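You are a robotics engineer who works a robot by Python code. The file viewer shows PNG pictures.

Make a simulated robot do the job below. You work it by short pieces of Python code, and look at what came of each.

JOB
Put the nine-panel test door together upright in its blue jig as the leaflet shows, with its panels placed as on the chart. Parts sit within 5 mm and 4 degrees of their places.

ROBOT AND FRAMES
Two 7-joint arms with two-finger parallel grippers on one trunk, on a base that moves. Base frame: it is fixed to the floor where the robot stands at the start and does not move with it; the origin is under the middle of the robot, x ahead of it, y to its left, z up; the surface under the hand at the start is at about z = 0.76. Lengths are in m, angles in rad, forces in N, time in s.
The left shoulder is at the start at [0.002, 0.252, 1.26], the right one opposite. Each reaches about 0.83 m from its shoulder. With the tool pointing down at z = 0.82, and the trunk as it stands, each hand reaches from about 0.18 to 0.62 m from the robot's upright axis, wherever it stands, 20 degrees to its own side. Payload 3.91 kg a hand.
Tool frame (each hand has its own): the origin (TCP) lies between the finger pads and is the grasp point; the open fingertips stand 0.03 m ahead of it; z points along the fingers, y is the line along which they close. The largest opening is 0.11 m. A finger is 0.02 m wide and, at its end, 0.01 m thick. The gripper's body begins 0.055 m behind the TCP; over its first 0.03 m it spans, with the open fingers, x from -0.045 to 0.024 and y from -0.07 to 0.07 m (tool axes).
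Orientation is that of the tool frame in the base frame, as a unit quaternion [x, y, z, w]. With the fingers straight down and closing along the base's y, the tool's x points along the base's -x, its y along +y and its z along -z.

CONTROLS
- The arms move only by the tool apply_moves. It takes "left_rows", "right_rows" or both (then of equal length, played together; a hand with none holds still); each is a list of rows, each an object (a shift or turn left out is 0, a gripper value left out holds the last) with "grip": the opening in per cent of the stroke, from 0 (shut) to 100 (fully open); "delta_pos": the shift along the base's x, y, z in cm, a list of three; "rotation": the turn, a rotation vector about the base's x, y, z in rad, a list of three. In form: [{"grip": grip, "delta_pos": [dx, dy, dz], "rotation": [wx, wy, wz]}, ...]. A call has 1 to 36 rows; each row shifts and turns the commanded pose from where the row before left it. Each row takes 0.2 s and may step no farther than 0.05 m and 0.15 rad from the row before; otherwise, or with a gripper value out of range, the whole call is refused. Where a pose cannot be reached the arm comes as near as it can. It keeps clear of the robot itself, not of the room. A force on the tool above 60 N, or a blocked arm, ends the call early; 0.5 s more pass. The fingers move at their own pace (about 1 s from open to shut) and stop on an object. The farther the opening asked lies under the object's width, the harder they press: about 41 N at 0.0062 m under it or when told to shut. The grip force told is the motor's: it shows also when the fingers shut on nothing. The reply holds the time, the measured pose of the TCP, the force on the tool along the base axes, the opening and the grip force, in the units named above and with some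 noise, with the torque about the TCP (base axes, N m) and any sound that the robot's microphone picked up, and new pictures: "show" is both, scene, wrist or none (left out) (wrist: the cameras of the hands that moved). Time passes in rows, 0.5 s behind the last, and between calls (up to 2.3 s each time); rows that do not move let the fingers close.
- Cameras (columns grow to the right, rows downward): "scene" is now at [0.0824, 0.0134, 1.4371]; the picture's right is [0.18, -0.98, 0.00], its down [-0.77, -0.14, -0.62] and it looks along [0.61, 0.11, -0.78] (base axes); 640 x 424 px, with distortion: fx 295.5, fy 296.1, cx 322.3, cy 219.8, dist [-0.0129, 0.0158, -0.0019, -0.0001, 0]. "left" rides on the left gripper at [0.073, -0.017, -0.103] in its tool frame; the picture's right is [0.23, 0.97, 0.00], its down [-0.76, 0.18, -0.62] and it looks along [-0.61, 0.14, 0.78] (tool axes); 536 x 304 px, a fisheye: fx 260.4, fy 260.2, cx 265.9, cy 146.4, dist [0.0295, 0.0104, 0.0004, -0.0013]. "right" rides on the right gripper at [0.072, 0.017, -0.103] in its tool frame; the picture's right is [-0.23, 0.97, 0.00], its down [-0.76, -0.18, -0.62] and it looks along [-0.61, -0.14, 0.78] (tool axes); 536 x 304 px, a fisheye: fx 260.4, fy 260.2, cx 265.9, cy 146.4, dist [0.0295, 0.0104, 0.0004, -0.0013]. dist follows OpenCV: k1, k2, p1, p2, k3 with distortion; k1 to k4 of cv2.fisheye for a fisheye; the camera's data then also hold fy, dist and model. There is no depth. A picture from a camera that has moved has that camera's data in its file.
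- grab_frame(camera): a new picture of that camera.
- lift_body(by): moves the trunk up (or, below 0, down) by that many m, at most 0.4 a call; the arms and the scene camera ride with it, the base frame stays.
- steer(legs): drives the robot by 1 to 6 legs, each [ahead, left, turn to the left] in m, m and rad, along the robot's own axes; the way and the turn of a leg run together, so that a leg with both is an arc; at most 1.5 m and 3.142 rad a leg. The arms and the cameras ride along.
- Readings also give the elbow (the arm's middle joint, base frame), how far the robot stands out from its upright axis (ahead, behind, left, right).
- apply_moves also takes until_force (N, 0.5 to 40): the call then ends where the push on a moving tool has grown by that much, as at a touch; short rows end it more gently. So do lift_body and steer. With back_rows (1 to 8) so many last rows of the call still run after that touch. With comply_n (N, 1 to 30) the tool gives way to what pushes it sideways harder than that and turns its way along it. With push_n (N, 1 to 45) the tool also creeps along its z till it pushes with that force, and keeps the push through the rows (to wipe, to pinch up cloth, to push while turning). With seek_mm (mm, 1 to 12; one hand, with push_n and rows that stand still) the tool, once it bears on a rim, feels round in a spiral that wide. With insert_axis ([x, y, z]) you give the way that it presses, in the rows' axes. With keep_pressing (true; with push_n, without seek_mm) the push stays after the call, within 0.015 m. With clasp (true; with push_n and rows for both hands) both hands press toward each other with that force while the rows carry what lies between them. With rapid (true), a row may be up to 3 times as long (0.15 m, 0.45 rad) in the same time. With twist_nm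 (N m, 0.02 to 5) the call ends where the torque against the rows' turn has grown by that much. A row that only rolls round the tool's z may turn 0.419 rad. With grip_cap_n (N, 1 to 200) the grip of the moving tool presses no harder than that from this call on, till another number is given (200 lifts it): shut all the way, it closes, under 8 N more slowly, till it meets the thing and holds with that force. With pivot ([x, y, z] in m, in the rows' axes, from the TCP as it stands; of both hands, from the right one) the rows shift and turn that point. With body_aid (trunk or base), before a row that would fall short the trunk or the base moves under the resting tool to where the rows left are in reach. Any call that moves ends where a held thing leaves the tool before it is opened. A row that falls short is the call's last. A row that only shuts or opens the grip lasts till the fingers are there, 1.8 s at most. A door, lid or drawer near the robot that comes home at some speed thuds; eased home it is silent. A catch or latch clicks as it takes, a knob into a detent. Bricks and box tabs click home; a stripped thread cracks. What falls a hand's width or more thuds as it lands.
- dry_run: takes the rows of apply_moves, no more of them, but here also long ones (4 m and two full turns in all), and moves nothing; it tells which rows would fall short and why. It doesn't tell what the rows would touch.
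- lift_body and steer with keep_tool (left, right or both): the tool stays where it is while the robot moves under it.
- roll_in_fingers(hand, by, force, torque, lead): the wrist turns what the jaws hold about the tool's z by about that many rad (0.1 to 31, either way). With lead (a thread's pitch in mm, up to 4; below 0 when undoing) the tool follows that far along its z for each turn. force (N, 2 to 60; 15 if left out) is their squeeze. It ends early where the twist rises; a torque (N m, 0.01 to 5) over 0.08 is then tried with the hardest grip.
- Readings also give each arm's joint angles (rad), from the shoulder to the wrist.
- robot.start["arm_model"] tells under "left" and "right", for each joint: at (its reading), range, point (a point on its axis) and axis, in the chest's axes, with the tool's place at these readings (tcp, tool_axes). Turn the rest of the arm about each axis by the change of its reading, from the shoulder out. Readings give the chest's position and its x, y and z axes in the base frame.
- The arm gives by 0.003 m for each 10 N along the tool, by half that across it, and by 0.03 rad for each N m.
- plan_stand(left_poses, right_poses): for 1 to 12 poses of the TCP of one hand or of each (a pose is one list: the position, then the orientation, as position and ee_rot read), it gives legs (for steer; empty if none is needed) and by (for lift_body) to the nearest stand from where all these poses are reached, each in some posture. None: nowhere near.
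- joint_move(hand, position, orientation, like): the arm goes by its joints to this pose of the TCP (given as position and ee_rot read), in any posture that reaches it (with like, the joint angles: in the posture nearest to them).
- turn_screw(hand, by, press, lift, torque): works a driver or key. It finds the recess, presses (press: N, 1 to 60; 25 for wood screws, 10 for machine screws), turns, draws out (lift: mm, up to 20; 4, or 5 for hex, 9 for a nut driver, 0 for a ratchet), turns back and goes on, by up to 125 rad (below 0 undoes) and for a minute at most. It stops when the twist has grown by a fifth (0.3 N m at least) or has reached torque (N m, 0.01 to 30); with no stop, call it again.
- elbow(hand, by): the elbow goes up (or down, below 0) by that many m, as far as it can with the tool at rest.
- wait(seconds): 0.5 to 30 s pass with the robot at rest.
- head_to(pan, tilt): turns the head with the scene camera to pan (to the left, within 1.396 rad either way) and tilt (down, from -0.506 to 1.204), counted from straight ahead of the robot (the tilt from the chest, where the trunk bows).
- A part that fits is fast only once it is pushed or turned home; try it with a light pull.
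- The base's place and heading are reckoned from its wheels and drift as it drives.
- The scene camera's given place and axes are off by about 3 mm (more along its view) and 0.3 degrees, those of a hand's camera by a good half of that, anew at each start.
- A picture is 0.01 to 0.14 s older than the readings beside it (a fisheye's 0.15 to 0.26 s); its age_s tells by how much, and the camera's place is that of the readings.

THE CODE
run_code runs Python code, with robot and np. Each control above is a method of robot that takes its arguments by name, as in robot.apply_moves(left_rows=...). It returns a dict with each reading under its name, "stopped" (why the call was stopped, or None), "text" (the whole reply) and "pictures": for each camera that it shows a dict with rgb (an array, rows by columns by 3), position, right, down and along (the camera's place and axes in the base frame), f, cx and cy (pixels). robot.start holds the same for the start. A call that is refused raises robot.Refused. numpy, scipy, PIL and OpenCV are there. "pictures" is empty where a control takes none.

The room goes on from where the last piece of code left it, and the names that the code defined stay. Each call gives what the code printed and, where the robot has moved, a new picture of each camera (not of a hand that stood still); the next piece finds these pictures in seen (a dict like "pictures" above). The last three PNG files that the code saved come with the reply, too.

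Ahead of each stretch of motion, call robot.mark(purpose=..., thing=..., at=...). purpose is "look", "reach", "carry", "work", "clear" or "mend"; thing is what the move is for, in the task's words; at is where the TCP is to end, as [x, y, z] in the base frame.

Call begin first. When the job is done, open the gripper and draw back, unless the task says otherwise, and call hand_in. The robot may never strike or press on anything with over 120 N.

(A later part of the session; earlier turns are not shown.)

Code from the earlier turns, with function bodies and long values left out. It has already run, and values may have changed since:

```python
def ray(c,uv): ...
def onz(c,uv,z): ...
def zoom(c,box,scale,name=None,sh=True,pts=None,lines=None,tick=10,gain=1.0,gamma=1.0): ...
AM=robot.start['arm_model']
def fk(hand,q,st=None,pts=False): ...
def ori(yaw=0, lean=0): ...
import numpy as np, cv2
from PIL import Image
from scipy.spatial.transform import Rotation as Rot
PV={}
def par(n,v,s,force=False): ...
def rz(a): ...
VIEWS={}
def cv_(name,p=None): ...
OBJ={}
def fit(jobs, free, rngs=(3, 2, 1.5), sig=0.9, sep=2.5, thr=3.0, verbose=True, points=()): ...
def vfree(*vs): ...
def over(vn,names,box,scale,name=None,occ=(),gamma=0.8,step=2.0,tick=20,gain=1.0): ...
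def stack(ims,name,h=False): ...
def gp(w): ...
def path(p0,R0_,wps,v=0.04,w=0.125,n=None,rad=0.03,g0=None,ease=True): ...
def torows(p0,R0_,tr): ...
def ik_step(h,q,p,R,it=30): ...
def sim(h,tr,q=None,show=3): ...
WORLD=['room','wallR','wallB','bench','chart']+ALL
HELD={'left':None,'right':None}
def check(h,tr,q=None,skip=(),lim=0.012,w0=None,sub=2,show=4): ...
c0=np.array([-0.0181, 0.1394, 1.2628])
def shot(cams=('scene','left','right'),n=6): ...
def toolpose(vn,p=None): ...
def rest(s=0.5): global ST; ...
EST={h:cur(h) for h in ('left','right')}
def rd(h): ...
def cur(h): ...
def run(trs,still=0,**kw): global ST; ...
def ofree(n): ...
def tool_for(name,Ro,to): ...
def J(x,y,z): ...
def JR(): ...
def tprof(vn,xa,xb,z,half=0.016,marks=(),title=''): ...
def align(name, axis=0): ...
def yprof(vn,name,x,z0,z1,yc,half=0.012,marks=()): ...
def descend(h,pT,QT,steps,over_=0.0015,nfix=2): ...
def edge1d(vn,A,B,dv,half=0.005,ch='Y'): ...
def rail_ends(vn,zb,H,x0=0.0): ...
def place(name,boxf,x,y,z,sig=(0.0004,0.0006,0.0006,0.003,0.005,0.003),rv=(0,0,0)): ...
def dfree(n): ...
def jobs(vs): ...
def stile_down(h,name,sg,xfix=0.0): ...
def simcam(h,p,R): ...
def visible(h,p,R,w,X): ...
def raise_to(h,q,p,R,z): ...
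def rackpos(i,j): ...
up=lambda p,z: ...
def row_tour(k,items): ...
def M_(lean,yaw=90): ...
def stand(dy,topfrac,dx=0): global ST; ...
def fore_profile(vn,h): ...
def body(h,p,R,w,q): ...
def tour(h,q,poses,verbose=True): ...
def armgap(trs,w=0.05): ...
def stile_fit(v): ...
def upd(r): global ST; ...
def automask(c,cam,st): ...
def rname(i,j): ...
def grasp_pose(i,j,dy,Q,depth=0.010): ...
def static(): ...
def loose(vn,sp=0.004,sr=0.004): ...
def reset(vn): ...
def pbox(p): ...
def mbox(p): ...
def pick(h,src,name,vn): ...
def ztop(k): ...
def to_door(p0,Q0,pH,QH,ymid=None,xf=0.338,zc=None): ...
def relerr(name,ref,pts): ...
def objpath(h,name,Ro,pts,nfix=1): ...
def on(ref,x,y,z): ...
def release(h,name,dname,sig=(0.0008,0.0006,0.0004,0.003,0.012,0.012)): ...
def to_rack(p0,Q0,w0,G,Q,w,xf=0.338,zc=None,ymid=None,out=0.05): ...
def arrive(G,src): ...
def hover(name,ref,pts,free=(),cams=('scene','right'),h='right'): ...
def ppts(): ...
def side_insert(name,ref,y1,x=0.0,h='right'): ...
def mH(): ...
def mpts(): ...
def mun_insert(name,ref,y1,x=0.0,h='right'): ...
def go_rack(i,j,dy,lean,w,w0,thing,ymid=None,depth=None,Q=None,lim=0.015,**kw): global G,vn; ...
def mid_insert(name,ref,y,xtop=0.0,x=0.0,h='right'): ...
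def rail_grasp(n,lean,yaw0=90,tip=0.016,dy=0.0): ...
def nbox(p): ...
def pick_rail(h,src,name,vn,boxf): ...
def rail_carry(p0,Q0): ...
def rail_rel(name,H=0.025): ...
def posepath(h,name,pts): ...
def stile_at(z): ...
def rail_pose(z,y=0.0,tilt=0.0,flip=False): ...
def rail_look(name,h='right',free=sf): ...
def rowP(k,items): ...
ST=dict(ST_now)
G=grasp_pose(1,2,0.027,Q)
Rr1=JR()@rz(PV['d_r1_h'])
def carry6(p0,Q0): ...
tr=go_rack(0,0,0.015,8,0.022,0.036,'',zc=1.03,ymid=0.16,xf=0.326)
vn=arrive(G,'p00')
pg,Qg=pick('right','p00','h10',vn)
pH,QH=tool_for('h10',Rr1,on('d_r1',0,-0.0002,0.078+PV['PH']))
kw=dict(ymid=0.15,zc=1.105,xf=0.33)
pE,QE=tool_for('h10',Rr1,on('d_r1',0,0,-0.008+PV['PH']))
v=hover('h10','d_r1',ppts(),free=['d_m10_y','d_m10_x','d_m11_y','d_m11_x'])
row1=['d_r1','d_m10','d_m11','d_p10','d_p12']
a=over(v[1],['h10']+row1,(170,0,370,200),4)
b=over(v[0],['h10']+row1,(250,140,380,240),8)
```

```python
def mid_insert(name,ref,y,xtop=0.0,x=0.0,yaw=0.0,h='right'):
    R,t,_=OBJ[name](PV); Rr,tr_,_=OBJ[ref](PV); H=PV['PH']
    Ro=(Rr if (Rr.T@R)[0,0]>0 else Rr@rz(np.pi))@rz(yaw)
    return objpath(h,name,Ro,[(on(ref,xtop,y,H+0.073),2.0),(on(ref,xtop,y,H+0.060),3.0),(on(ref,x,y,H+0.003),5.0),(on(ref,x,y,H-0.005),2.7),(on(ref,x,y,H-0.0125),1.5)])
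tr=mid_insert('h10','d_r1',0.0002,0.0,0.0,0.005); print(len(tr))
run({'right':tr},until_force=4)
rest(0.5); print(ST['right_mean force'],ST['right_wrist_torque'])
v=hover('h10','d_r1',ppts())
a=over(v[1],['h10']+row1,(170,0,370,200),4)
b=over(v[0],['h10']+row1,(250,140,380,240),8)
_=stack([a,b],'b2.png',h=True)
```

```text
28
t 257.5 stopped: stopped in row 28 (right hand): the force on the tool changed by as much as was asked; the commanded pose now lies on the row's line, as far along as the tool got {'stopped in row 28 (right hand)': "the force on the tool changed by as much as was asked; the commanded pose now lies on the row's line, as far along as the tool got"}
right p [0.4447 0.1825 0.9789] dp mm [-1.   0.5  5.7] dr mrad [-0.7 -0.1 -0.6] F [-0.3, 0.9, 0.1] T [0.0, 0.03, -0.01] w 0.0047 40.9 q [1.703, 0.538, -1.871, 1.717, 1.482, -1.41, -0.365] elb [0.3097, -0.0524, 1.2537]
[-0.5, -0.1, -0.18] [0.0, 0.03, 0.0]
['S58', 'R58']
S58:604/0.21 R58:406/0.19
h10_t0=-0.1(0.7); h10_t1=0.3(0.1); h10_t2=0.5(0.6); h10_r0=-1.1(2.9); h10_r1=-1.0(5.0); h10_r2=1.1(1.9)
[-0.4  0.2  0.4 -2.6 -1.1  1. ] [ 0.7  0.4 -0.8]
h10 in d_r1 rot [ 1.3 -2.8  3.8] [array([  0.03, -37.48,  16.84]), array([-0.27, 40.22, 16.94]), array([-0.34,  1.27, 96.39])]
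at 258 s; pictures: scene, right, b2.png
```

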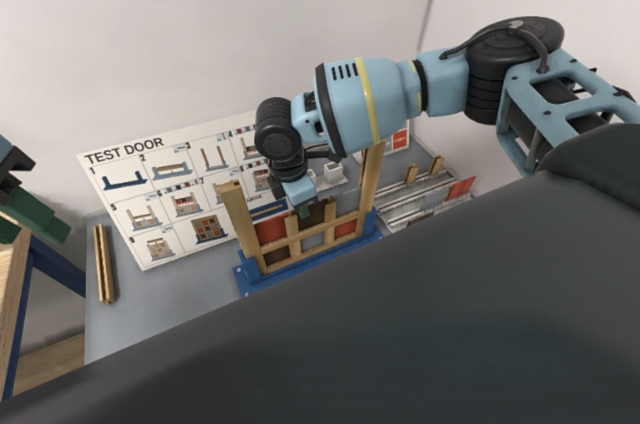

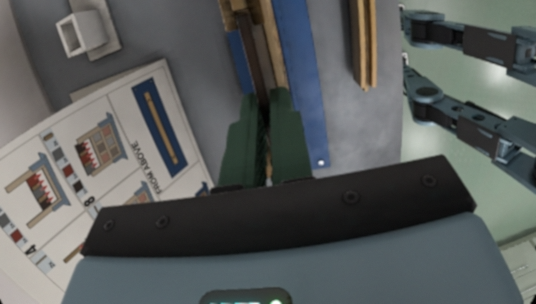

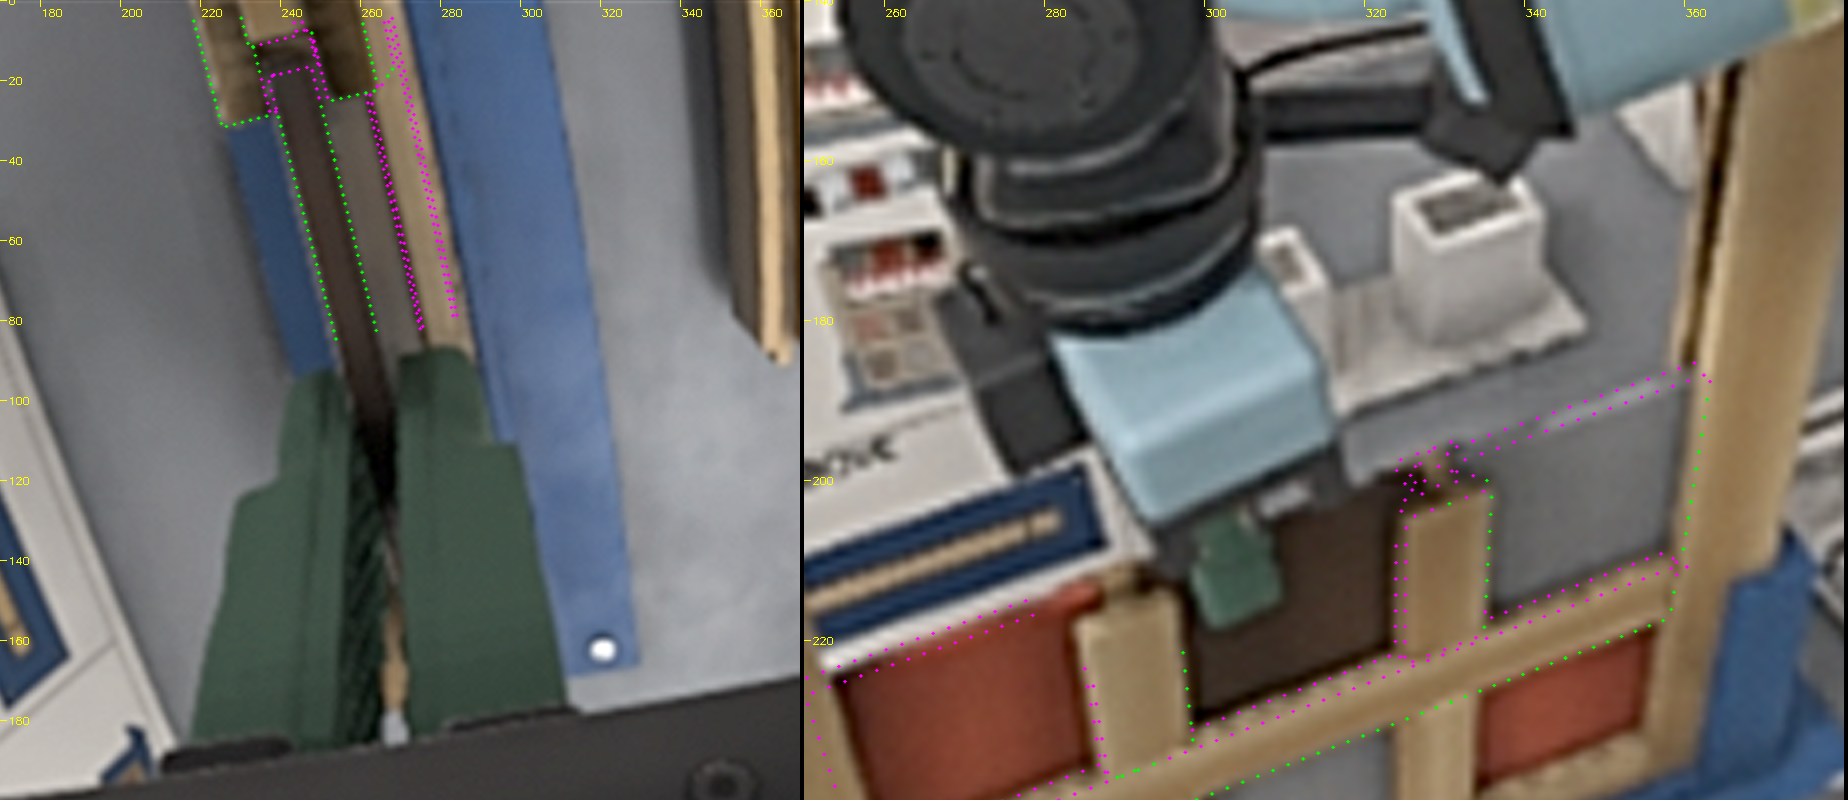

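```python
print(np.round(AM['left']['range'],2).tolist(),ST['left_joint angles'])
vs=shot(('scene','left'))
for k in vs: fit([(k,static(),('leaf',))],vfree(k),rngs=(4,3),sep=3,verbose=False)
fit([(k,static(),('leaf',)) for k in vs],vfree(*vs)+['rB_x','rB_y','rB_h'],rngs=(3,2,1.5),sep=2.0)
ST_now=dict(ST); ST_real=dict(ST); HELD_=dict(HELD)
Rb,tb,_=OBJ['rB'](PV); ax=Rb[:,1]; print(tb,ax)
yawB=np.degrees(np.arctan2(ax[1],ax[0])); print(yawB)
p0,Q0=cur('left')
for tf in (1,0):
  for yaw,lean,off in ((0,-15,0),(0,-15,0.03),(180,15,0.0),(180,20,0.03),(180,28,0.0),(180,25,0.03)):
    stand(ST_now['chest position'][1]-c0[1],tf,ST_now['chest position'][0]-c0[0])
    q,_e=ik_step('left',np.array(ST_now['left_joint angles']),p0-[0,0,0.1*(1-tf)],Q0,200)
    Qg=ori(yaw+yawB,lean); G=tb-off*ax+[0,0,0.009]-0.03*Qg.apply([0,0,1]); QH=M_(lean); dy=off*(1 if yaw else -1)
    pH=J(0,dy,0.316+0.007+0.009)-0.03*QH.apply([0,0,1]); pE=J(0,dy,0.191+0.009)-0.03*QH.apply([0,0,1])
    print('trunk',tf,'yaw',yaw,'lean',lean,'off',off,end=': ')
    q1=tour('left',q,[(p0-[0,0,0.1*(1-tf)],Q0),(np.array([0.48,0.6,1.08]),ori(yaw/2-10,lean/2),''),(G+[0,0,0.1],Qg,'over'),(G,Qg,'grasp')])
    print('   ',np.round(q1,2),end=' ')
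    q2=tour('left',q1,[(G,Qg),(G+[0,0,0.1],Qg,''),(np.array([0.45,0.55,1.1]),ori((yaw+90)/2,lean),''),(pH+[0,0,0.03],QH,'up'),(pH,QH,'top'),(pE,QH,'end')])
    print('   ',np.round(q2,2),np.round(fk('left',q2,pts=True)[2][3],3))
ST=dict(ST_now); HELD.update(HELD_)
```

```text
[[-1.15, 2.97], [-0.4, 2.57], [-2.57, 2.57], [0.03, 2.51], [-2.86, 2.86], [-2.01, 2.01], [-3.0, 3.0]] [1.648, 0.675, -1.07, 2.077, -1.44, 1.953, -2.173]
['S59', 'L59']
S59:600/0.19 L59:456/0.20
rB_x=655.0(1.3); rB_y=656.2(0.5); rB_h=-1519.7(3.0)
[0.655  0.6562 0.7607] [0.9987 0.0511 0.    ]
2.9275021171029545
trunk 1 yaw 0 lean -15 off 0: over:92waf J3-1.2 J4 0.7 | grasp:46wch J3-1.7 J4 0.4 ERR0.019
    [ 1.28  0.29 -1.73  0.42 -1.57  0.82 -2.9 ] up:172wsR J3-1.7 J4 1.0 ERR0.063 | top:145wsR J3-1.7 J4 1.0 ERR0.064 | end:49wsR J3-1.8 J4 0.9 ERR0.107
    [ 1.74 -0.32 -1.79  0.93 -1.34  1.71 -0.33] [0.31  0.462 1.27 ]
trunk 1 yaw 0 lean -15 off 0.03: over:100wch J3-1.3 J4 1.0 | grasp:48wch J3-1.2 J4 0.6
    [ 1.15  0.34 -1.25  0.55 -2.03  0.95 -2.86] up:163wsR J3-1.5 J4 1.1 ERR0.097 | top:134wsR J3-1.5 J4 1.1 ERR0.096 | end:22wsR J3-1.5 J4 1.1 ERR0.171
    [ 1.81 -0.29 -1.51  1.1  -1.61  1.8  -0.22] [0.312 0.472 1.299]
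trunk 1 yaw 180 lean 15 off 0.0: over:92waf J3-1.2 J4 0.7 | grasp:46wch J3-1.2 J4 0.2 ERR0.015
    [ 1.21  0.19 -1.21  0.23 -1.97  0.89  0.09] up:168fsL J3-1.3 J4 1.0 | top:143fsL J3-1.3 J4 1.1 | end:32fsL J3-1.4 J4 1.1
    [ 1.43 -0.2  -1.43  1.05 -1.8   1.36 -0.36] [0.314 0.501 1.181]
trunk 1 yaw 180 lean 20 off 0.03: over:83fch J3-1.2 J4 1.1 | grasp:48wch J3-1.2 J4 0.7
    [ 1.08  0.42 -1.17  0.74 -2.18  0.92  0.4 ] up:155wsL J3-1.2 J4 1.3 | top:126wsL J3-1.2 J4 1.3 | end:9wsL J3-1.3 J4 1.2
    [ 1.35 -0.05 -1.35  1.25 -1.85  1.35 -0.36] [0.317 0.55  1.155]
trunk 1 yaw 180 lean 28 off 0.0: over:81fch J3-1.1 J4 1.0 | grasp:48wch J3-1.2 J4 0.6
    [ 1.07  0.37 -1.15  0.65 -2.25  0.75  0.4 ] up:147fsL J3-1.2 J4 1.3 | top:120wsL J3-1.2 J4 1.3 | end:13fsL J3-1.3 J4 1.2
    [ 1.31 -0.06 -1.34  1.23 -1.83  1.21 -0.39] [0.313 0.546 1.145]
trunk 1 yaw 180 lean 25 off 0.03: over:72fch J3-1.1 J4 1.2 | grasp:46fch J3-1.2 J4 0.9
    [ 1.03  0.48 -1.17  0.87 -2.28  0.85  0.51] up:148wsL J3-1.2 J4 1.3 | top:119wsL J3-1.2 J4 1.3 | end:-4wsL J3-1.3 J4 1.3
    [ 1.32  0.   -1.33  1.3  -1.84  1.28 -0.37] [0.316 0.566 1.146]
trunk 0 yaw 0 lean -15 off 0: over:18fch J3-1.1 J4 1.3 | grasp:-5fch J3-1.2 J4 1.2
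    [ 1.5   0.63 -1.19  1.16 -2.1   1.24 -2.59] up:138fsL J3-1.3 J4 1.1 ERR0.072 | top:115fsL J3-1.3 J4 1.1 ERR0.070 | end:49wsR J3-1.5 J4 1.3 ERR0.119
    [ 2.34 -0.27 -1.52  1.25 -1.34  1.78 -0.06] [0.356 0.476 1.255]
trunk 0 yaw 0 lean -15 off 0.03: over:9fch J3-1.1 J4 1.5 | grasp:-22fch J3-1.2 J4 1.3
    [ 1.46  0.71 -1.19  1.34 -2.12  1.26 -2.5 ] up:132fsL J3-1.3 J4 0.9 ERR0.069 | top:108fsL J3-1.3 J4 1.0 ERR0.066 | end:22wsR J3-1.3 J4 1.1 ERR0.113
    [ 1.89 -0.4  -1.31  1.06 -1.87  1.94 -0.18] [0.355 0.438 1.126]
trunk 0 yaw 180 lean 15 off 0.0: over:23fch J3-1.2 J4 1.3 | grasp:-2fch J3-1.2 J4 1.2
    [ 1.53  0.64 -1.24  1.16 -2.07  1.22  0.56] up:143fsL J3-1.1 J4 1.2 | top:119fsL J3-1.2 J4 1.2 | end:10fsL J3-1.3 J4 1.4
    [ 1.89 -0.14 -1.34  1.36 -1.71  1.52 -0.11] [0.384 0.518 1.122]
trunk 0 yaw 180 lean 20 off 0.03: over:11fch J3-1.2 J4 1.6 | grasp:-25fch J3-1.2 J4 1.4
    [ 1.46  0.76 -1.25  1.42 -2.18  1.18  0.73] up:144fsL J3-1.1 J4 1.4 | top:119fsL J3-1.2 J4 1.4 | end:9wsL J3-1.3 J4 1.5
    [ 1.85  0.   -1.32  1.53 -1.71  1.46 -0.09] [0.39  0.565 1.107]
trunk 0 yaw 180 lean 28 off 0.0: over:3fch J3-1.2 J4 1.5 | grasp:-30fch J3-1.2 J4 1.4
    [ 1.43  0.74 -1.23  1.39 -2.3   1.06  0.76] up:131fsL J3-1.1 J4 1.4 | top:107fsL J3-1.2 J4 1.4 | end:-2fsL J3-1.3 J4 1.5
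    [ 1.82 -0.   -1.32  1.52 -1.73  1.33 -0.1 ] [0.388 0.563 1.096]
trunk 0 yaw 180 lean 25 off 0.03: over:6fch J3-1.2 J4 1.6 | grasp:-32fch J3-1.2 J4 1.5
    [ 1.42  0.8  -1.24  1.5  -2.27  1.11  0.8 ] up:140fsL J3-1.1 J4 1.4 | top:116fsL J3-1.1 J4 1.5 | end:-4wsL J3-1.3 J4 1.6
    [ 1.82  0.05 -1.31  1.58 -1.72  1.39 -0.1 ] [0.389 0.582 1.098]
at 258 s; pictures: none, as the robot has not moved
```

```python
for n in ('bench','leaf','room','wallB'): 
    R,t,bs=OBJ[n](PV); print(n,np.round(R,3).tolist(),np.round(t,3),[np.round(b,3).tolist() for b in bs])
def boxlines(n):
    R,t,bs=OBJ[n](PV); L=[]
    for lo,hi in bs:
        C=np.array([[a,b,c] for a in (lo[0],hi[0]) for b in (lo[1],hi[1]) for c in (lo[2],hi[2])])@R.T+t
        for i in range(8):
            for j in range(i+1,8):
                if bin(i^j).count('1')==1:
                    for s in np.arange(6)/6: L.append((C[i]+(C[j]-C[i])*s,C[i]+(C[j]-C[i])*(s+1/6)))
    return L
def cam_of(vn): return {**cv_(vn),'rgb':VIEWS[vn]['rgb']}
a=zoom(cam_of(vs[1]),(150,0,536,230),4,lines=boxlines('bench')+boxlines('leaf')+boxlines('rB'),tick=20)
b=zoom(cam_of(vs[0]),(0,90,320,424),3,lines=boxlines('bench')+boxlines('leaf')+boxlines('rB'),tick=20)
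Image.fromarray(a).save('c1.png'); Image.fromarray(b).save('c2.png')
```

```text
bench [[1.0, 0.0, 0.0], [0.0, 1.0, 0.0], [0.0, 0.0, 1.0]] [0. 0. 0.] [[[-0.6, 0.74, 0.0], [0.85, 1.4, 0.91]], [[0.2, 0.82, 0.9], [0.85, 1.4, 0.98]]]
leaf [[0.864, 0.003, 0.503], [-0.003, 1.0, -0.002], [-0.503, 0.0, 0.864]] [0.581 0.361 0.761] [[[0.0, -0.21, 0.0], [0.0, 0.21, 0.306]]]
room [[1.0, 0.0, 0.0], [0.0, 1.0, 0.0], [0.0, 0.0, 1.0]] [0. 0. 0.] [[[0.267, -0.38, 0.0], [0.83, 0.71, 0.761]]]
wallB [[1.0, 0.0, 0.0], [0.0, 1.0, 0.0], [0.0, 0.0, 1.0]] [0. 0. 0.] [[[0.835, -1.0, 0.0], [1.0, 2.0, 2.0]]]
at 258 s; pictures: c1.png, c2.png
```

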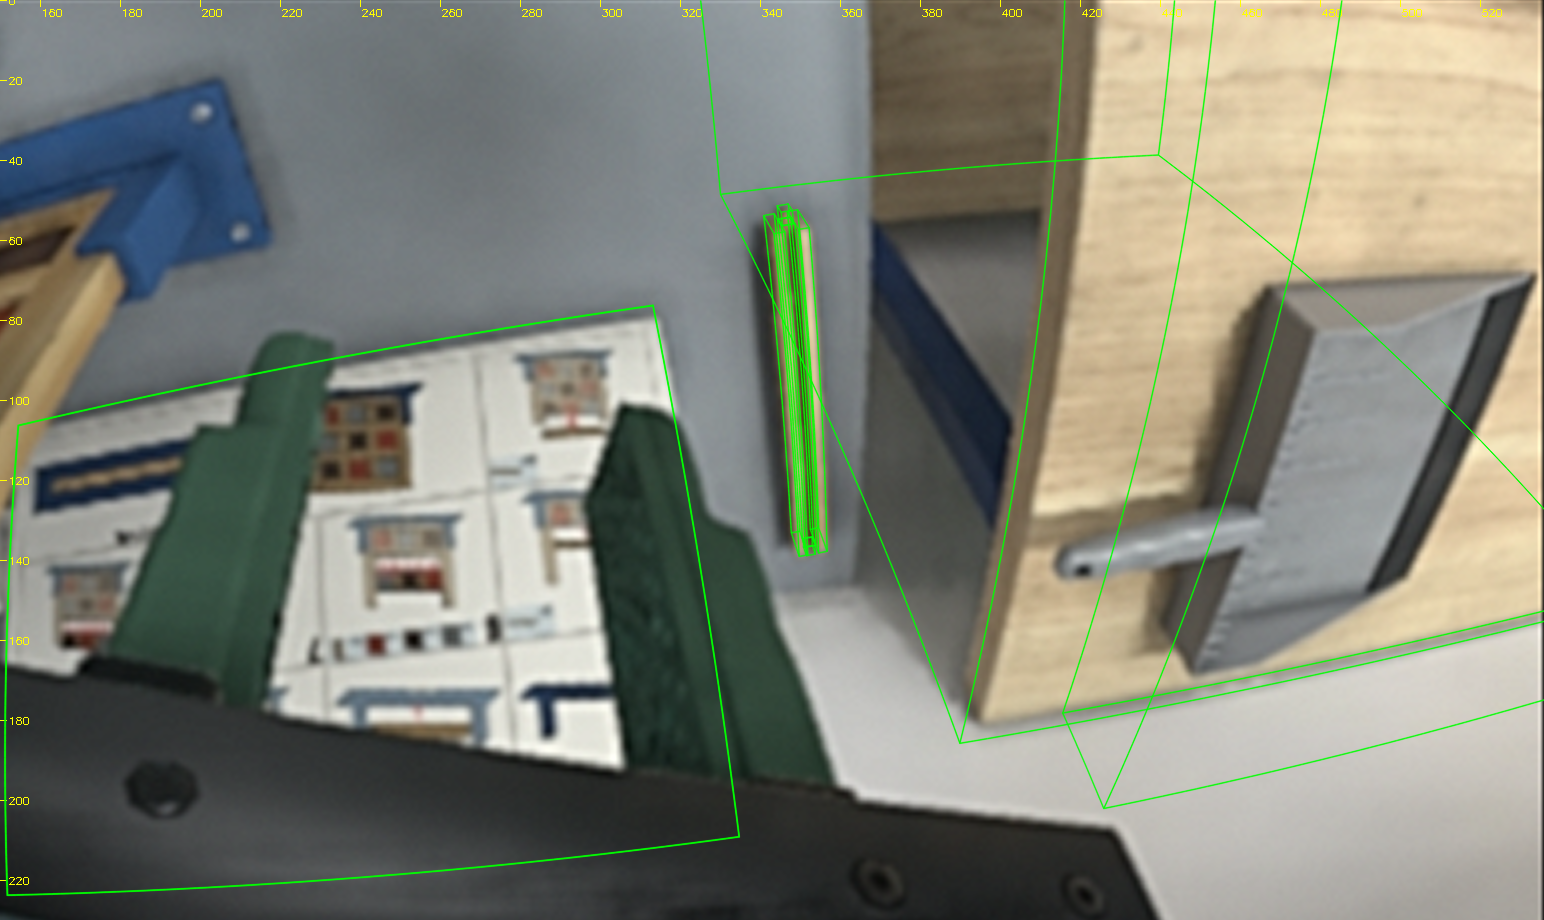

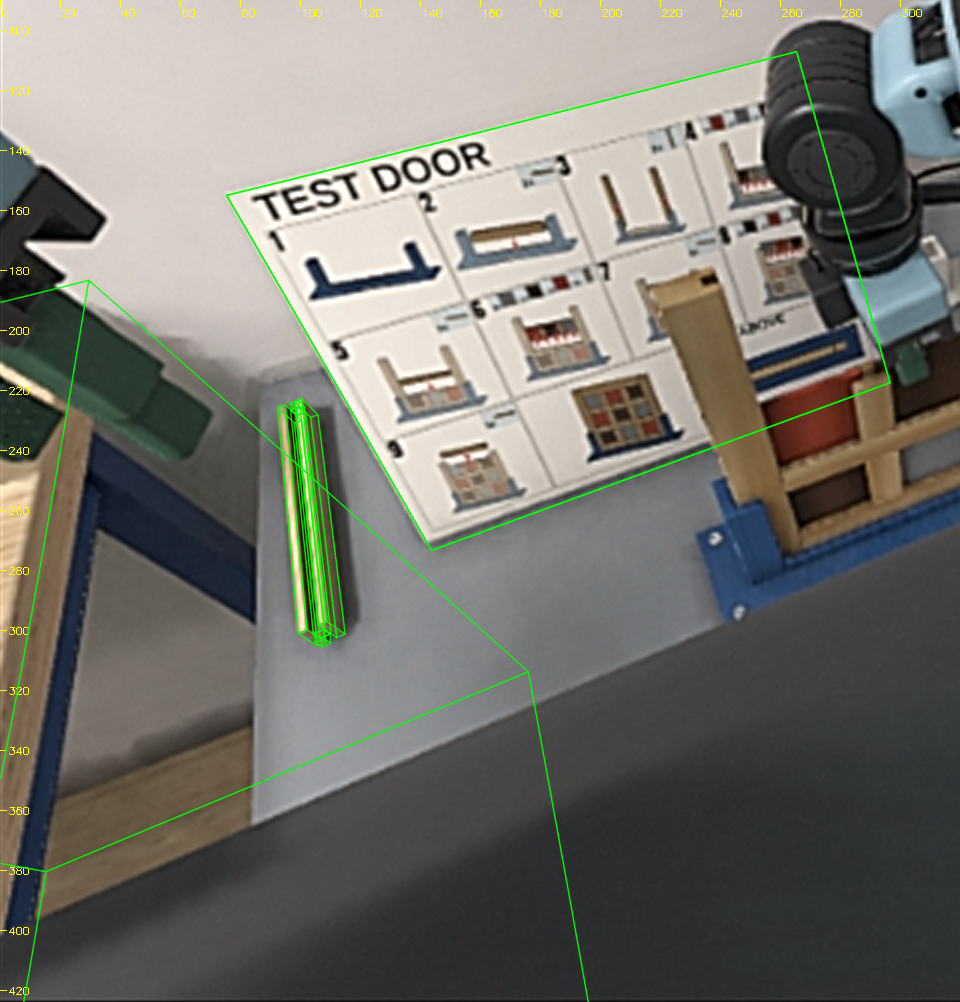

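```python
cS,cL=cv_(vs[0]),cv_(vs[1])
def plane(c,a,b):
    n=np.cross(ray(c,a)[-3:] if np.ndim(ray(c,a))==1 else ray(c,a)[1],ray(c,b) if np.ndim(ray(c,b))==1 else ray(c,b)[1]); return n/np.linalg.norm(n),c['position']
n1,o1=plane(cS,(17.5,243),(0.5,300)); n2,o2=plane(cL,(425,2),(397,178))
for x in (0.5,0.65,0.8):
    A=np.array([n1[1:],n2[1:]]); b=np.array([n1@o1-n1[0]*x,n2@o2-n2[0]*x]); print(x,np.linalg.solve(A,b))
for z in (0.91,0.93): print(z,onz(cL,(415,140),z),onz(cL,(463,130),z),onz(cL,(440,155),z))
```

```text
Traceback (most recent call last):
  File "code146", line 5, in <module>
    n1,o1=plane(cS,(17.5,243),(0.5,300)); n2,o2=plane(cL,(425,2),(397,178))
          ~~~~~^^^^^^^^^^^^^^^^^^^^^^^^^
  File "code146", line 4, in plane
    n=np.cross(ray(c,a)[-3:] if np.ndim(ray(c,a))==1 else ray(c,a)[1],ray(c,b) if np.ndim(ray(c,b))==1 else ray(c,b)[1]); return n/np.linalg.norm(n),c['position']
                                                          ~~~~~~~~^^^
IndexError: index 1 is out of bounds for axis 0 with size 1
at 258 s; pictures: none, as the robot has not moved
```

```python
def plane(c,a,b):
    n=np.cross(ray(c,a).ravel(),ray(c,b).ravel()); return n/np.linalg.norm(n),c['position']
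n1,o1=plane(cS,(17.5,243),(0.5,300)); n2,o2=plane(cL,(425,2),(397,178))
for x in (0.5,0.65,0.8):
    A=np.array([n1[1:],n2[1:]]); b=np.array([n1@o1-n1[0]*x,n2@o2-n2[0]*x]); print(x,np.linalg.solve(A,b))
for z in (0.91,0.93): print(z,onz(cL,(415,140),z),onz(cL,(463,130),z),onz(cL,(440,155),z))
```

```text
0.5 [0.7569 0.909 ]
0.65 [0.7768 0.874 ]
0.8 [0.7966 0.839 ]
0.91 [[0.6905 0.779  0.91  ]] [[0.6823 0.9095 0.91  ]] [[0.7576 0.865  0.91  ]]
0.93 [[0.6697 0.7663 0.93  ]] [[0.6619 0.8902 0.93  ]] [[0.7334 0.848  0.93  ]]
at 258 s; pictures: none, as the robot has not moved
```

```python
release('right','h10','d_p11')
trR=go_rack(2,1,0.0,6,0.022,0.02,'',zc=1.03,ymid=0.15); GR=G.copy()
LB=20; offB=0.012
QB=ori(180+yawB,LB); GB=tb-offB*ax+[0,0,0.010]-0.03*QB.apply([0,0,1]); print(GB)
p0,Q0=cur('left'); HB=GB+[0,0,0.032]
wps=[(np.array([0.45,0.585,1.13]),ori(70,6),gp(0.04)),(np.array([0.55,0.645,1.0]),ori(160,16),gp(0.04)),(GB+[-0.012,0,0.12],QB,gp(0.04)),(HB,QB,gp(0.04))]
trL=path(p0,Q0,wps,g0=gp(0.04),rad=[0.07,0.06,0.04],v=0.036,w=0.14)
o=check('left',trL,lim=0.04,w0=0.04,show=4); armgap({'left':trL,'right':trR})
q=o[-1][0]; o=check('left',[(HB,QB,None),(GB,QB,None)],q=q,lim=0.04,w0=0.04,show=1)
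rowsL=torows(p0,Q0,trL+[(GB,QB,None)]); print(robot.dry_run(left_rows=rowsL)['text'][:600])
```

```text
d_p11 [  0.2   1.3 198. ]
right 21 rows; near: {'finger-d_p10': '23@0', 'finger-d_m10': '7@0', 'finger-d_p11': '7@0', 'finger-p21': '8@19'} maxerr 0.0000
[0.6327 0.6551 0.7989]
3 tcp [0.384 0.528 1.187] q [ 1.62  0.72 -1.11  2.   -1.48  1.93 -1.87] elb [0.269 0.796 1.253] err 0.0000
7 tcp [0.414 0.554 1.161] q [ 1.57  0.76 -1.14  1.89 -1.52  1.89 -1.49] elb [0.26  0.807 1.242] err 0.0000
11 tcp [0.447 0.58  1.129] q [ 1.52  0.79 -1.16  1.76 -1.56  1.82 -1.11] elb [0.253 0.813 1.228] err 0.0000
15 tcp [0.478 0.601 1.093] q [ 1.44  0.83 -1.16  1.69 -1.64  1.69 -0.7 ] elb [0.241 0.823 1.211] err 0.0000
19 tcp [0.511 0.621 1.051] q [ 1.35  0.84 -1.16  1.62 -1.76  1.52 -0.26] elb [0.233 0.827 1.192] err 0.0000
23 tcp [0.559 0.644 0.99 ] q [ 1.27  0.78 -1.17  1.44 -1.93  1.36  0.17] elb [0.24  0.81  1.165] err 0.0000
27 tcp [0.621 0.655 0.903] q [ 1.2   0.57 -1.19  1.05 -2.15  1.14  0.52] elb [0.268 0.751 1.13 ] err 0.0000
30 tcp [0.633 0.655 0.831] q [ 1.15  0.41 -1.2   0.71 -2.13  0.96  0.37] elb [0.279 0.702 1.106] err 0.0000
left 31 rows; near: {'body-bench': '23@29', 'body-leaf': '28@30', 'finger-rB': '17@30', 'finger-room': '39@30'} maxerr 0.0000
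arm gap 202 mm ('body', 'wrist', 2)
0 tcp [0.633 0.655 0.831] q [ 1.15  0.41 -1.2   0.71 -2.13  0.96  0.37] elb [0.279 0.702 1.106] err 0.0000
1 tcp [0.633 0.655 0.799] q [ 1.14  0.31 -1.18  0.51 -2.1   0.87  0.27] elb [0.284 0.672 1.098] err 0.0000
left 2 rows; near: {'finger-room': '7@1', 'body-bench': '23@0', 'finger-rB': '10@1', 'body-leaf': '23@1'} maxerr 0.0000
every row is in reach
at 258 s; pictures: scene
```

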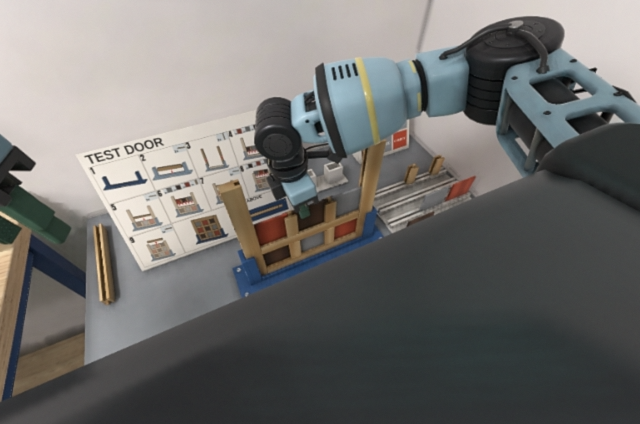

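```python
robot.mark(purpose='reach',thing='narrow rail',at=[float(a) for a in GB])
run({'left':trL,'right':trR},still=4)
v=shot(('scene','left')); vn=v[1]
fit([(v[0],static(),('leaf',))],vfree(v[0]),rngs=(4,3),sep=3,verbose=False)
over(vn,['rB','leaf'],(0,0,536,304),3,'c1.png')
over(v[0],['rB','leaf','jig'],(20,120,320,380),4,'c2.png')
print(np.round((toolpose(vn)[0]-HB)*1000,1))
```

```text
t 265.1 stopped: None {'left_mean force': [0.1, -0.2, 0.26], 'right_mean force': [-0.02, 0.04, 0.13]}
left p [0.6318 0.6553 0.8313] dp mm [-0.9  0.2  0.4] dr mrad [ 5.5 -0.8 -1.4] F [-0.1, -0.1, 0.9] T [0.0, 0.04, 0.01] w 0.0408 0.1 q [1.227, 0.422, -1.442, 0.714, -1.958, 0.892, 0.426] elb [0.2876, 0.7082, 1.1211]
right p [ 0.4362 -0.2094  0.855 ] dp mm [-0.2 -0.8 -0.9] dr mrad [ 0.1  5.1 -1.9] F [0.0, -0.1, -0.1] T [0.0, -0.02, 0.01] w 0.0217 0.1 q [1.478, 1.094, -1.979, 1.222, 1.573, -1.002, -1.377] elb [0.1779, -0.1889, 1.2122]
['S60', 'L60']
[-0.4 -2.1  1.2]
at 265 s; pictures: scene, right, left, c1.png, c2.png
```

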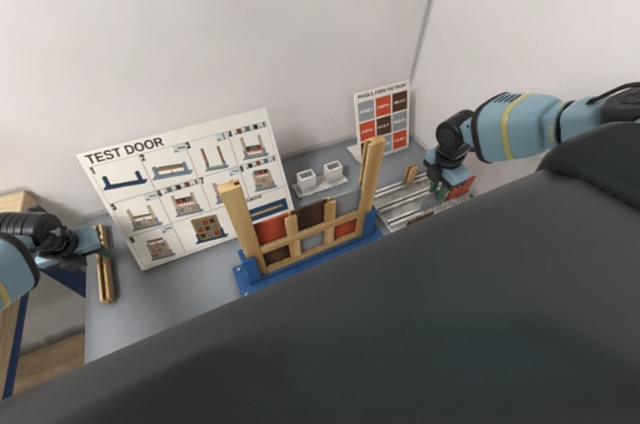

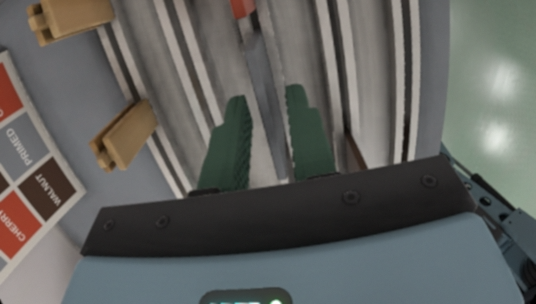

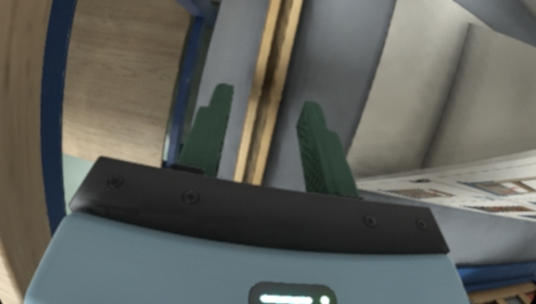

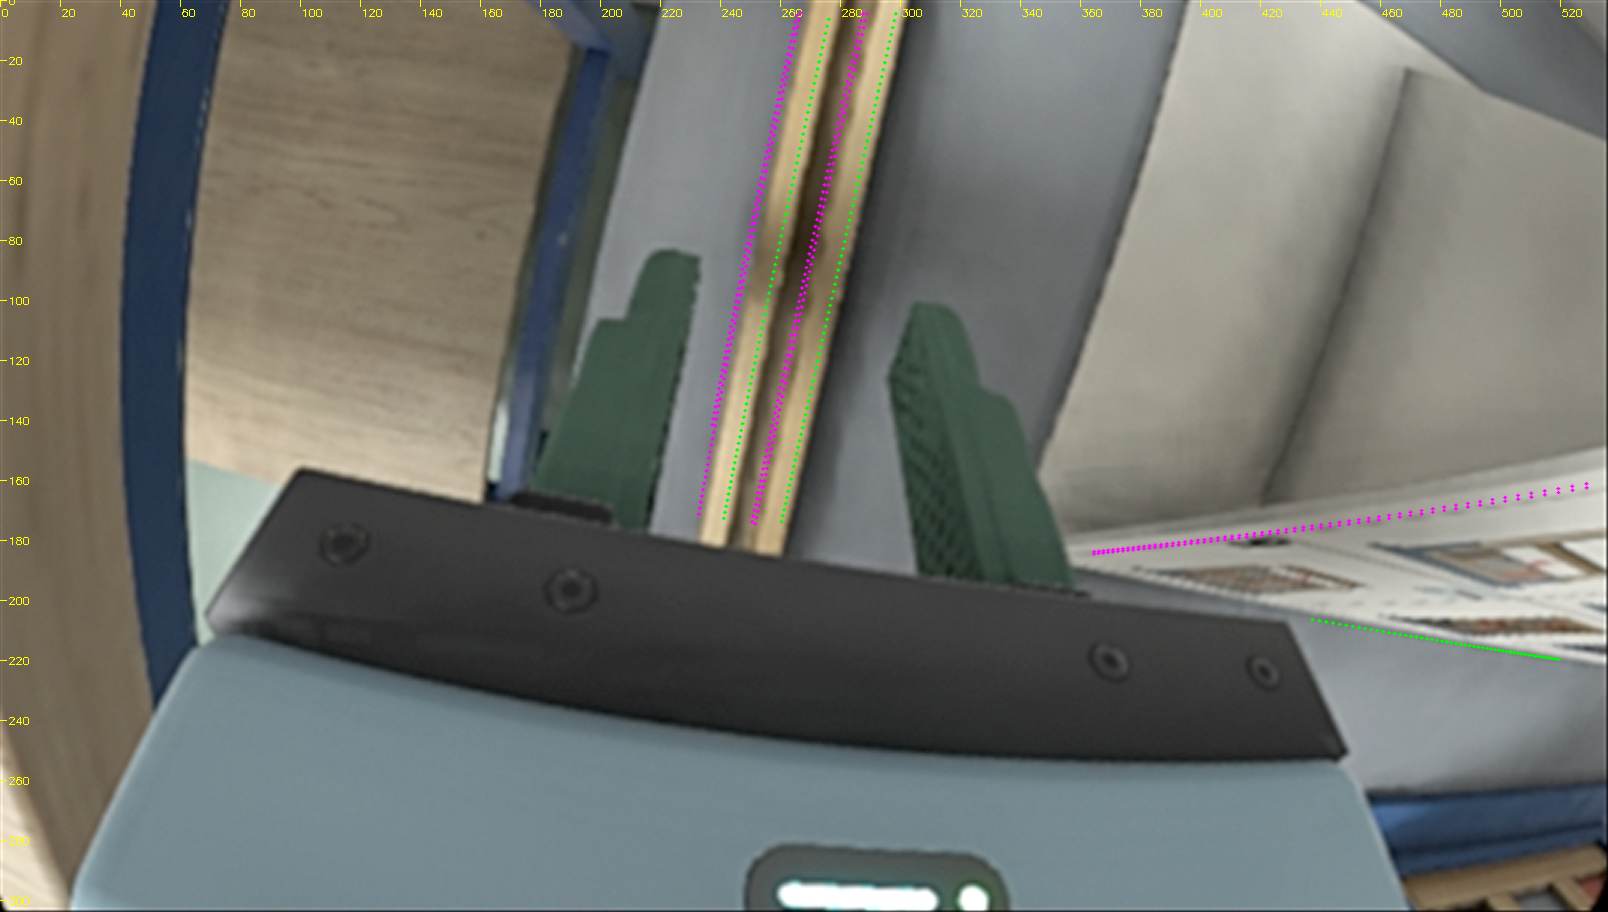

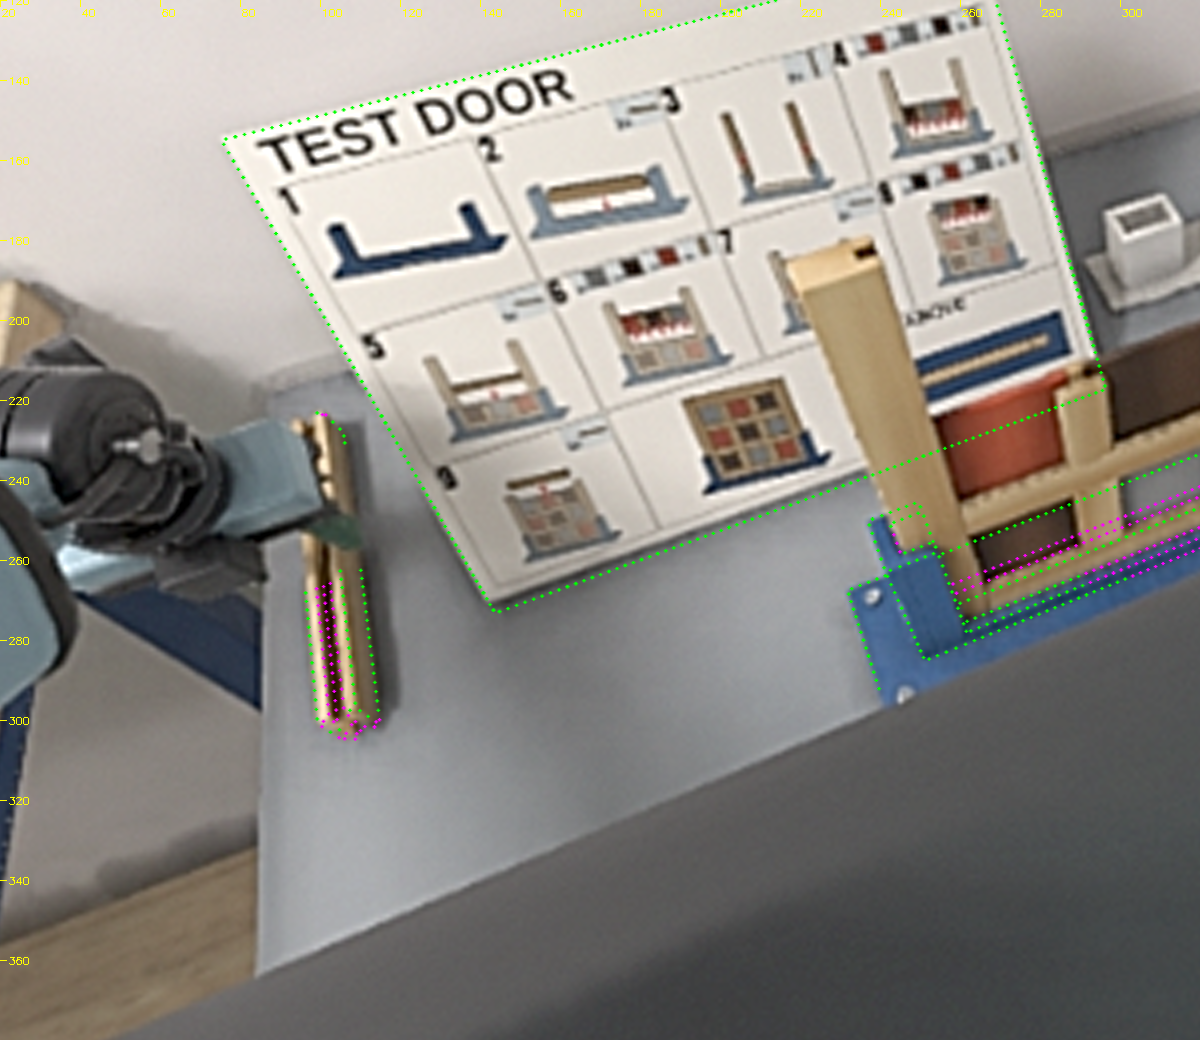

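```python
for k,s in (('rB_x',0.0013),('rB_y',0.001),('rB_h',0.004)): par(k,PV[k],s,True)
fit([(vn,['rB'],()),(v[0],['rB'],())],vfree(vn)+['rB_y','rB_h'],rngs=(3,2,1.5))
EST['left']=toolpose(vn); print(np.round((toolpose(vn)[0]-rd('left')[0])*1000,1))
Rb,tb,_=OBJ['rB'](PV); ax=Rb[:,1]; yawB=np.degrees(np.arctan2(ax[1],ax[0]))
QB=ori(180+yawB,LB); GB=tb-offB*ax+[0,0,0.010]-0.03*QB.apply([0,0,1])
trD=path(*cur('left'),[(GB,QB,gp(0.04))],n=3,g0=gp(0.04))
# plan the carry with the rail at its nominal place in the hand
Rrel=QB.as_matrix().T@Rb; prel=QB.inv().apply(tb-GB)
HELD['left']=('hB',Rrel,prel,nbox(PV)); WORLD.remove('rB')
RHB=Rot.from_rotvec(JR()[:,0]*-0.025).as_matrix()@JR()@rz(np.pi)
QH=Rot.from_matrix(RHB@Rrel.T); pH=J(0,-0.002,0.316+0.009)-QH.apply(prel); print(pH,(QH*M_(LB).inv()).as_rotvec())
def carryB(p0,Q0):
    return path(p0,Q0,[(p0+[-0.012,0,0.09],Q0),(np.array([0.52,0.645,1.02]),Q0),(np.array([0.44,0.54,1.145]),M_(LB,150)),(np.array([0.42,0.33,1.18]),M_(LB,105)),(pH+[0,0,0.04],QH),(pH,QH)],rad=[0.04,0.06,0.08,0.06,0.025],v=0.036,w=0.13)
tr=carryB(GB,QB); q=sim('left',trD,show=0)[-1][0]
o=check('left',tr,q=q,lim=0.05,w0=0.02,show=3); armgap({'left':tr})
q=o[-1][0]; QE=Rot.from_matrix(JR()@rz(np.pi)@Rrel.T); pE=J(0,0,0.191)-QE.apply(prel)
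o=check('left',path(pH,QH,[(pE,QE)]),q=q,lim=0.05,w0=0.02,show=3)
HELD['left']=None; WORLD.append('rB')
```

```text
L60:107/0.09 S60:38/0.11
rB_y=655.5(0.3); rB_h=-1522.1(2.1)
[ 0.5 -1.3  0.7]
[0.445  0.1855 1.1317] [-0.025   0.0002 -0.    ]
2 tcp [0.622 0.654 0.871] q [ 1.27  0.54 -1.46  0.96 -1.99  0.98  0.56] elb [0.278 0.745 1.143] err 0.0000
5 tcp [0.568 0.649 0.958] q [ 1.37  0.78 -1.46  1.46 -2.03  1.18  0.78] elb [0.247 0.812 1.184] err 0.0000
8 tcp [0.51  0.628 1.037] q [ 1.47  0.92 -1.42  1.8  -1.97  1.35  0.86] elb [0.223 0.844 1.216] err 0.0000
11 tcp [0.464 0.569 1.108] q [ 1.58  0.91 -1.36  1.98 -1.8   1.44  0.69] elb [0.228 0.843 1.243] err 0.0000
14 tcp [0.436 0.488 1.152] q [ 1.66  0.76 -1.31  2.   -1.66  1.49  0.51] elb [0.264 0.805 1.26 ] err 0.0000
17 tcp [0.426 0.388 1.17 ] q [ 1.69  0.5  -1.31  1.87 -1.58  1.49  0.27] elb [0.309 0.731 1.269] err 0.0000
20 tcp [0.428 0.286 1.177] q [ 1.71  0.21 -1.31  1.6  -1.54  1.47 -0.  ] elb [0.334 0.638 1.275] err 0.0000
23 tcp [0.444 0.19  1.165] q [ 1.71 -0.1  -1.33  1.2  -1.53  1.44 -0.29] elb [0.332 0.538 1.274] err 0.0000
25 tcp [0.445 0.186 1.132] q [ 1.65 -0.1  -1.37  1.21 -1.57  1.39 -0.29] elb [0.332 0.537 1.256] err 0.0000
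left 26 rows; near: {'finger-room': '19@0', 'held-room': '12@0', 'body-bench': '23@0', 'wrist-bench': '50@0', 'body-leaf': '23@0', 'held-d_sL': '6@25', 'held-d_sR': '12@25'} maxerr 0.0000
arm gap 166 mm ('held', 'fore', 25)
2 tcp [0.445 0.186 1.065] q [ 1.56 -0.09 -1.44  1.21 -1.64  1.31 -0.31] elb [0.33  0.539 1.222] err 0.0000
5 tcp [0.445 0.187 0.998] q [ 1.46 -0.1  -1.51  1.17 -1.7   1.23 -0.34] elb [0.323 0.535 1.188] err 0.0000
left 6 rows; near: {'held-d_sR': '-1@1', 'held-d_sL': '-0@1', 'body-d_sL': '23@5', 'held-d_p10': '1@5', 'held-d_p12': '0@5', 'held-d_m11': '-1@5', 'held-d_m10': '-0@5', 'held-d_p11': '1@5', 'wrist-d_sL': '24@5', 'finger-d_p10': '28@5', 'finger-d_m10': '13@5', 'finger-d_p11': '7@5', 'fore-d_sL': '30@5', 'finger-d_m11': '38@5'} maxerr 0.0000
at 265 s; pictures: none, as the robot has not moved
```

```python
r=run({'left':trD+[(GB,QB,gp(0.03)),(GB,QB,0)]})
assert 0.017<ST['left_gripper_width']<0.022
v=shot(('scene','left')); vn=v[1]
fit([(v[0],static(),('leaf',))],vfree(v[0]),rngs=(4,3),sep=3,verbose=False)
for k,s in (('rB_x',0.0013),('rB_y',0.002),('rB_h',0.008)): par(k,PV[k],s,True)
fit([(vn,['rB'],()),(v[0],['rB'],())],vfree(vn)+['rB_y','rB_h'],rngs=(3,2,1.5))
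print(np.round((toolpose(vn)[0]-rd('left')[0])*1000,1))
_=over(vn,['rB'],(150,0,400,220),4,'b3.png')
pg,Qg=pick_rail('left','rB','hB',vn,nbox)
```

```text
t 267.0 stopped: None {'left_mean force': [-0.23, -0.16, 0.12], 'right_mean force': [-0.08, -0.03, -0.12]}
left p [0.6344 0.6554 0.7977] dp mm [ 1.7  1.  -1.2] dr mrad [-4.5  3.2 -0.7] F [0.1, 0.4, -0.1] T [0.0, 0.06, 0.01] w 0.0194 40.7 q [1.187, 0.311, -1.408, 0.476, -1.895, 0.815, 0.272] elb [0.2901, 0.6688, 1.1101]
['S61', 'L61']
L61:79/0.27 S61:32/0.20
rB_y=655.7(0.4); rB_h=-1523.3(2.6)
[-1.7 -0.8  1.8]
top in tool mm [16.3 -0.1 20.5] axis [0.9408 0.0018 0.3391]
at 267 s; pictures: scene, left, b3.png
```

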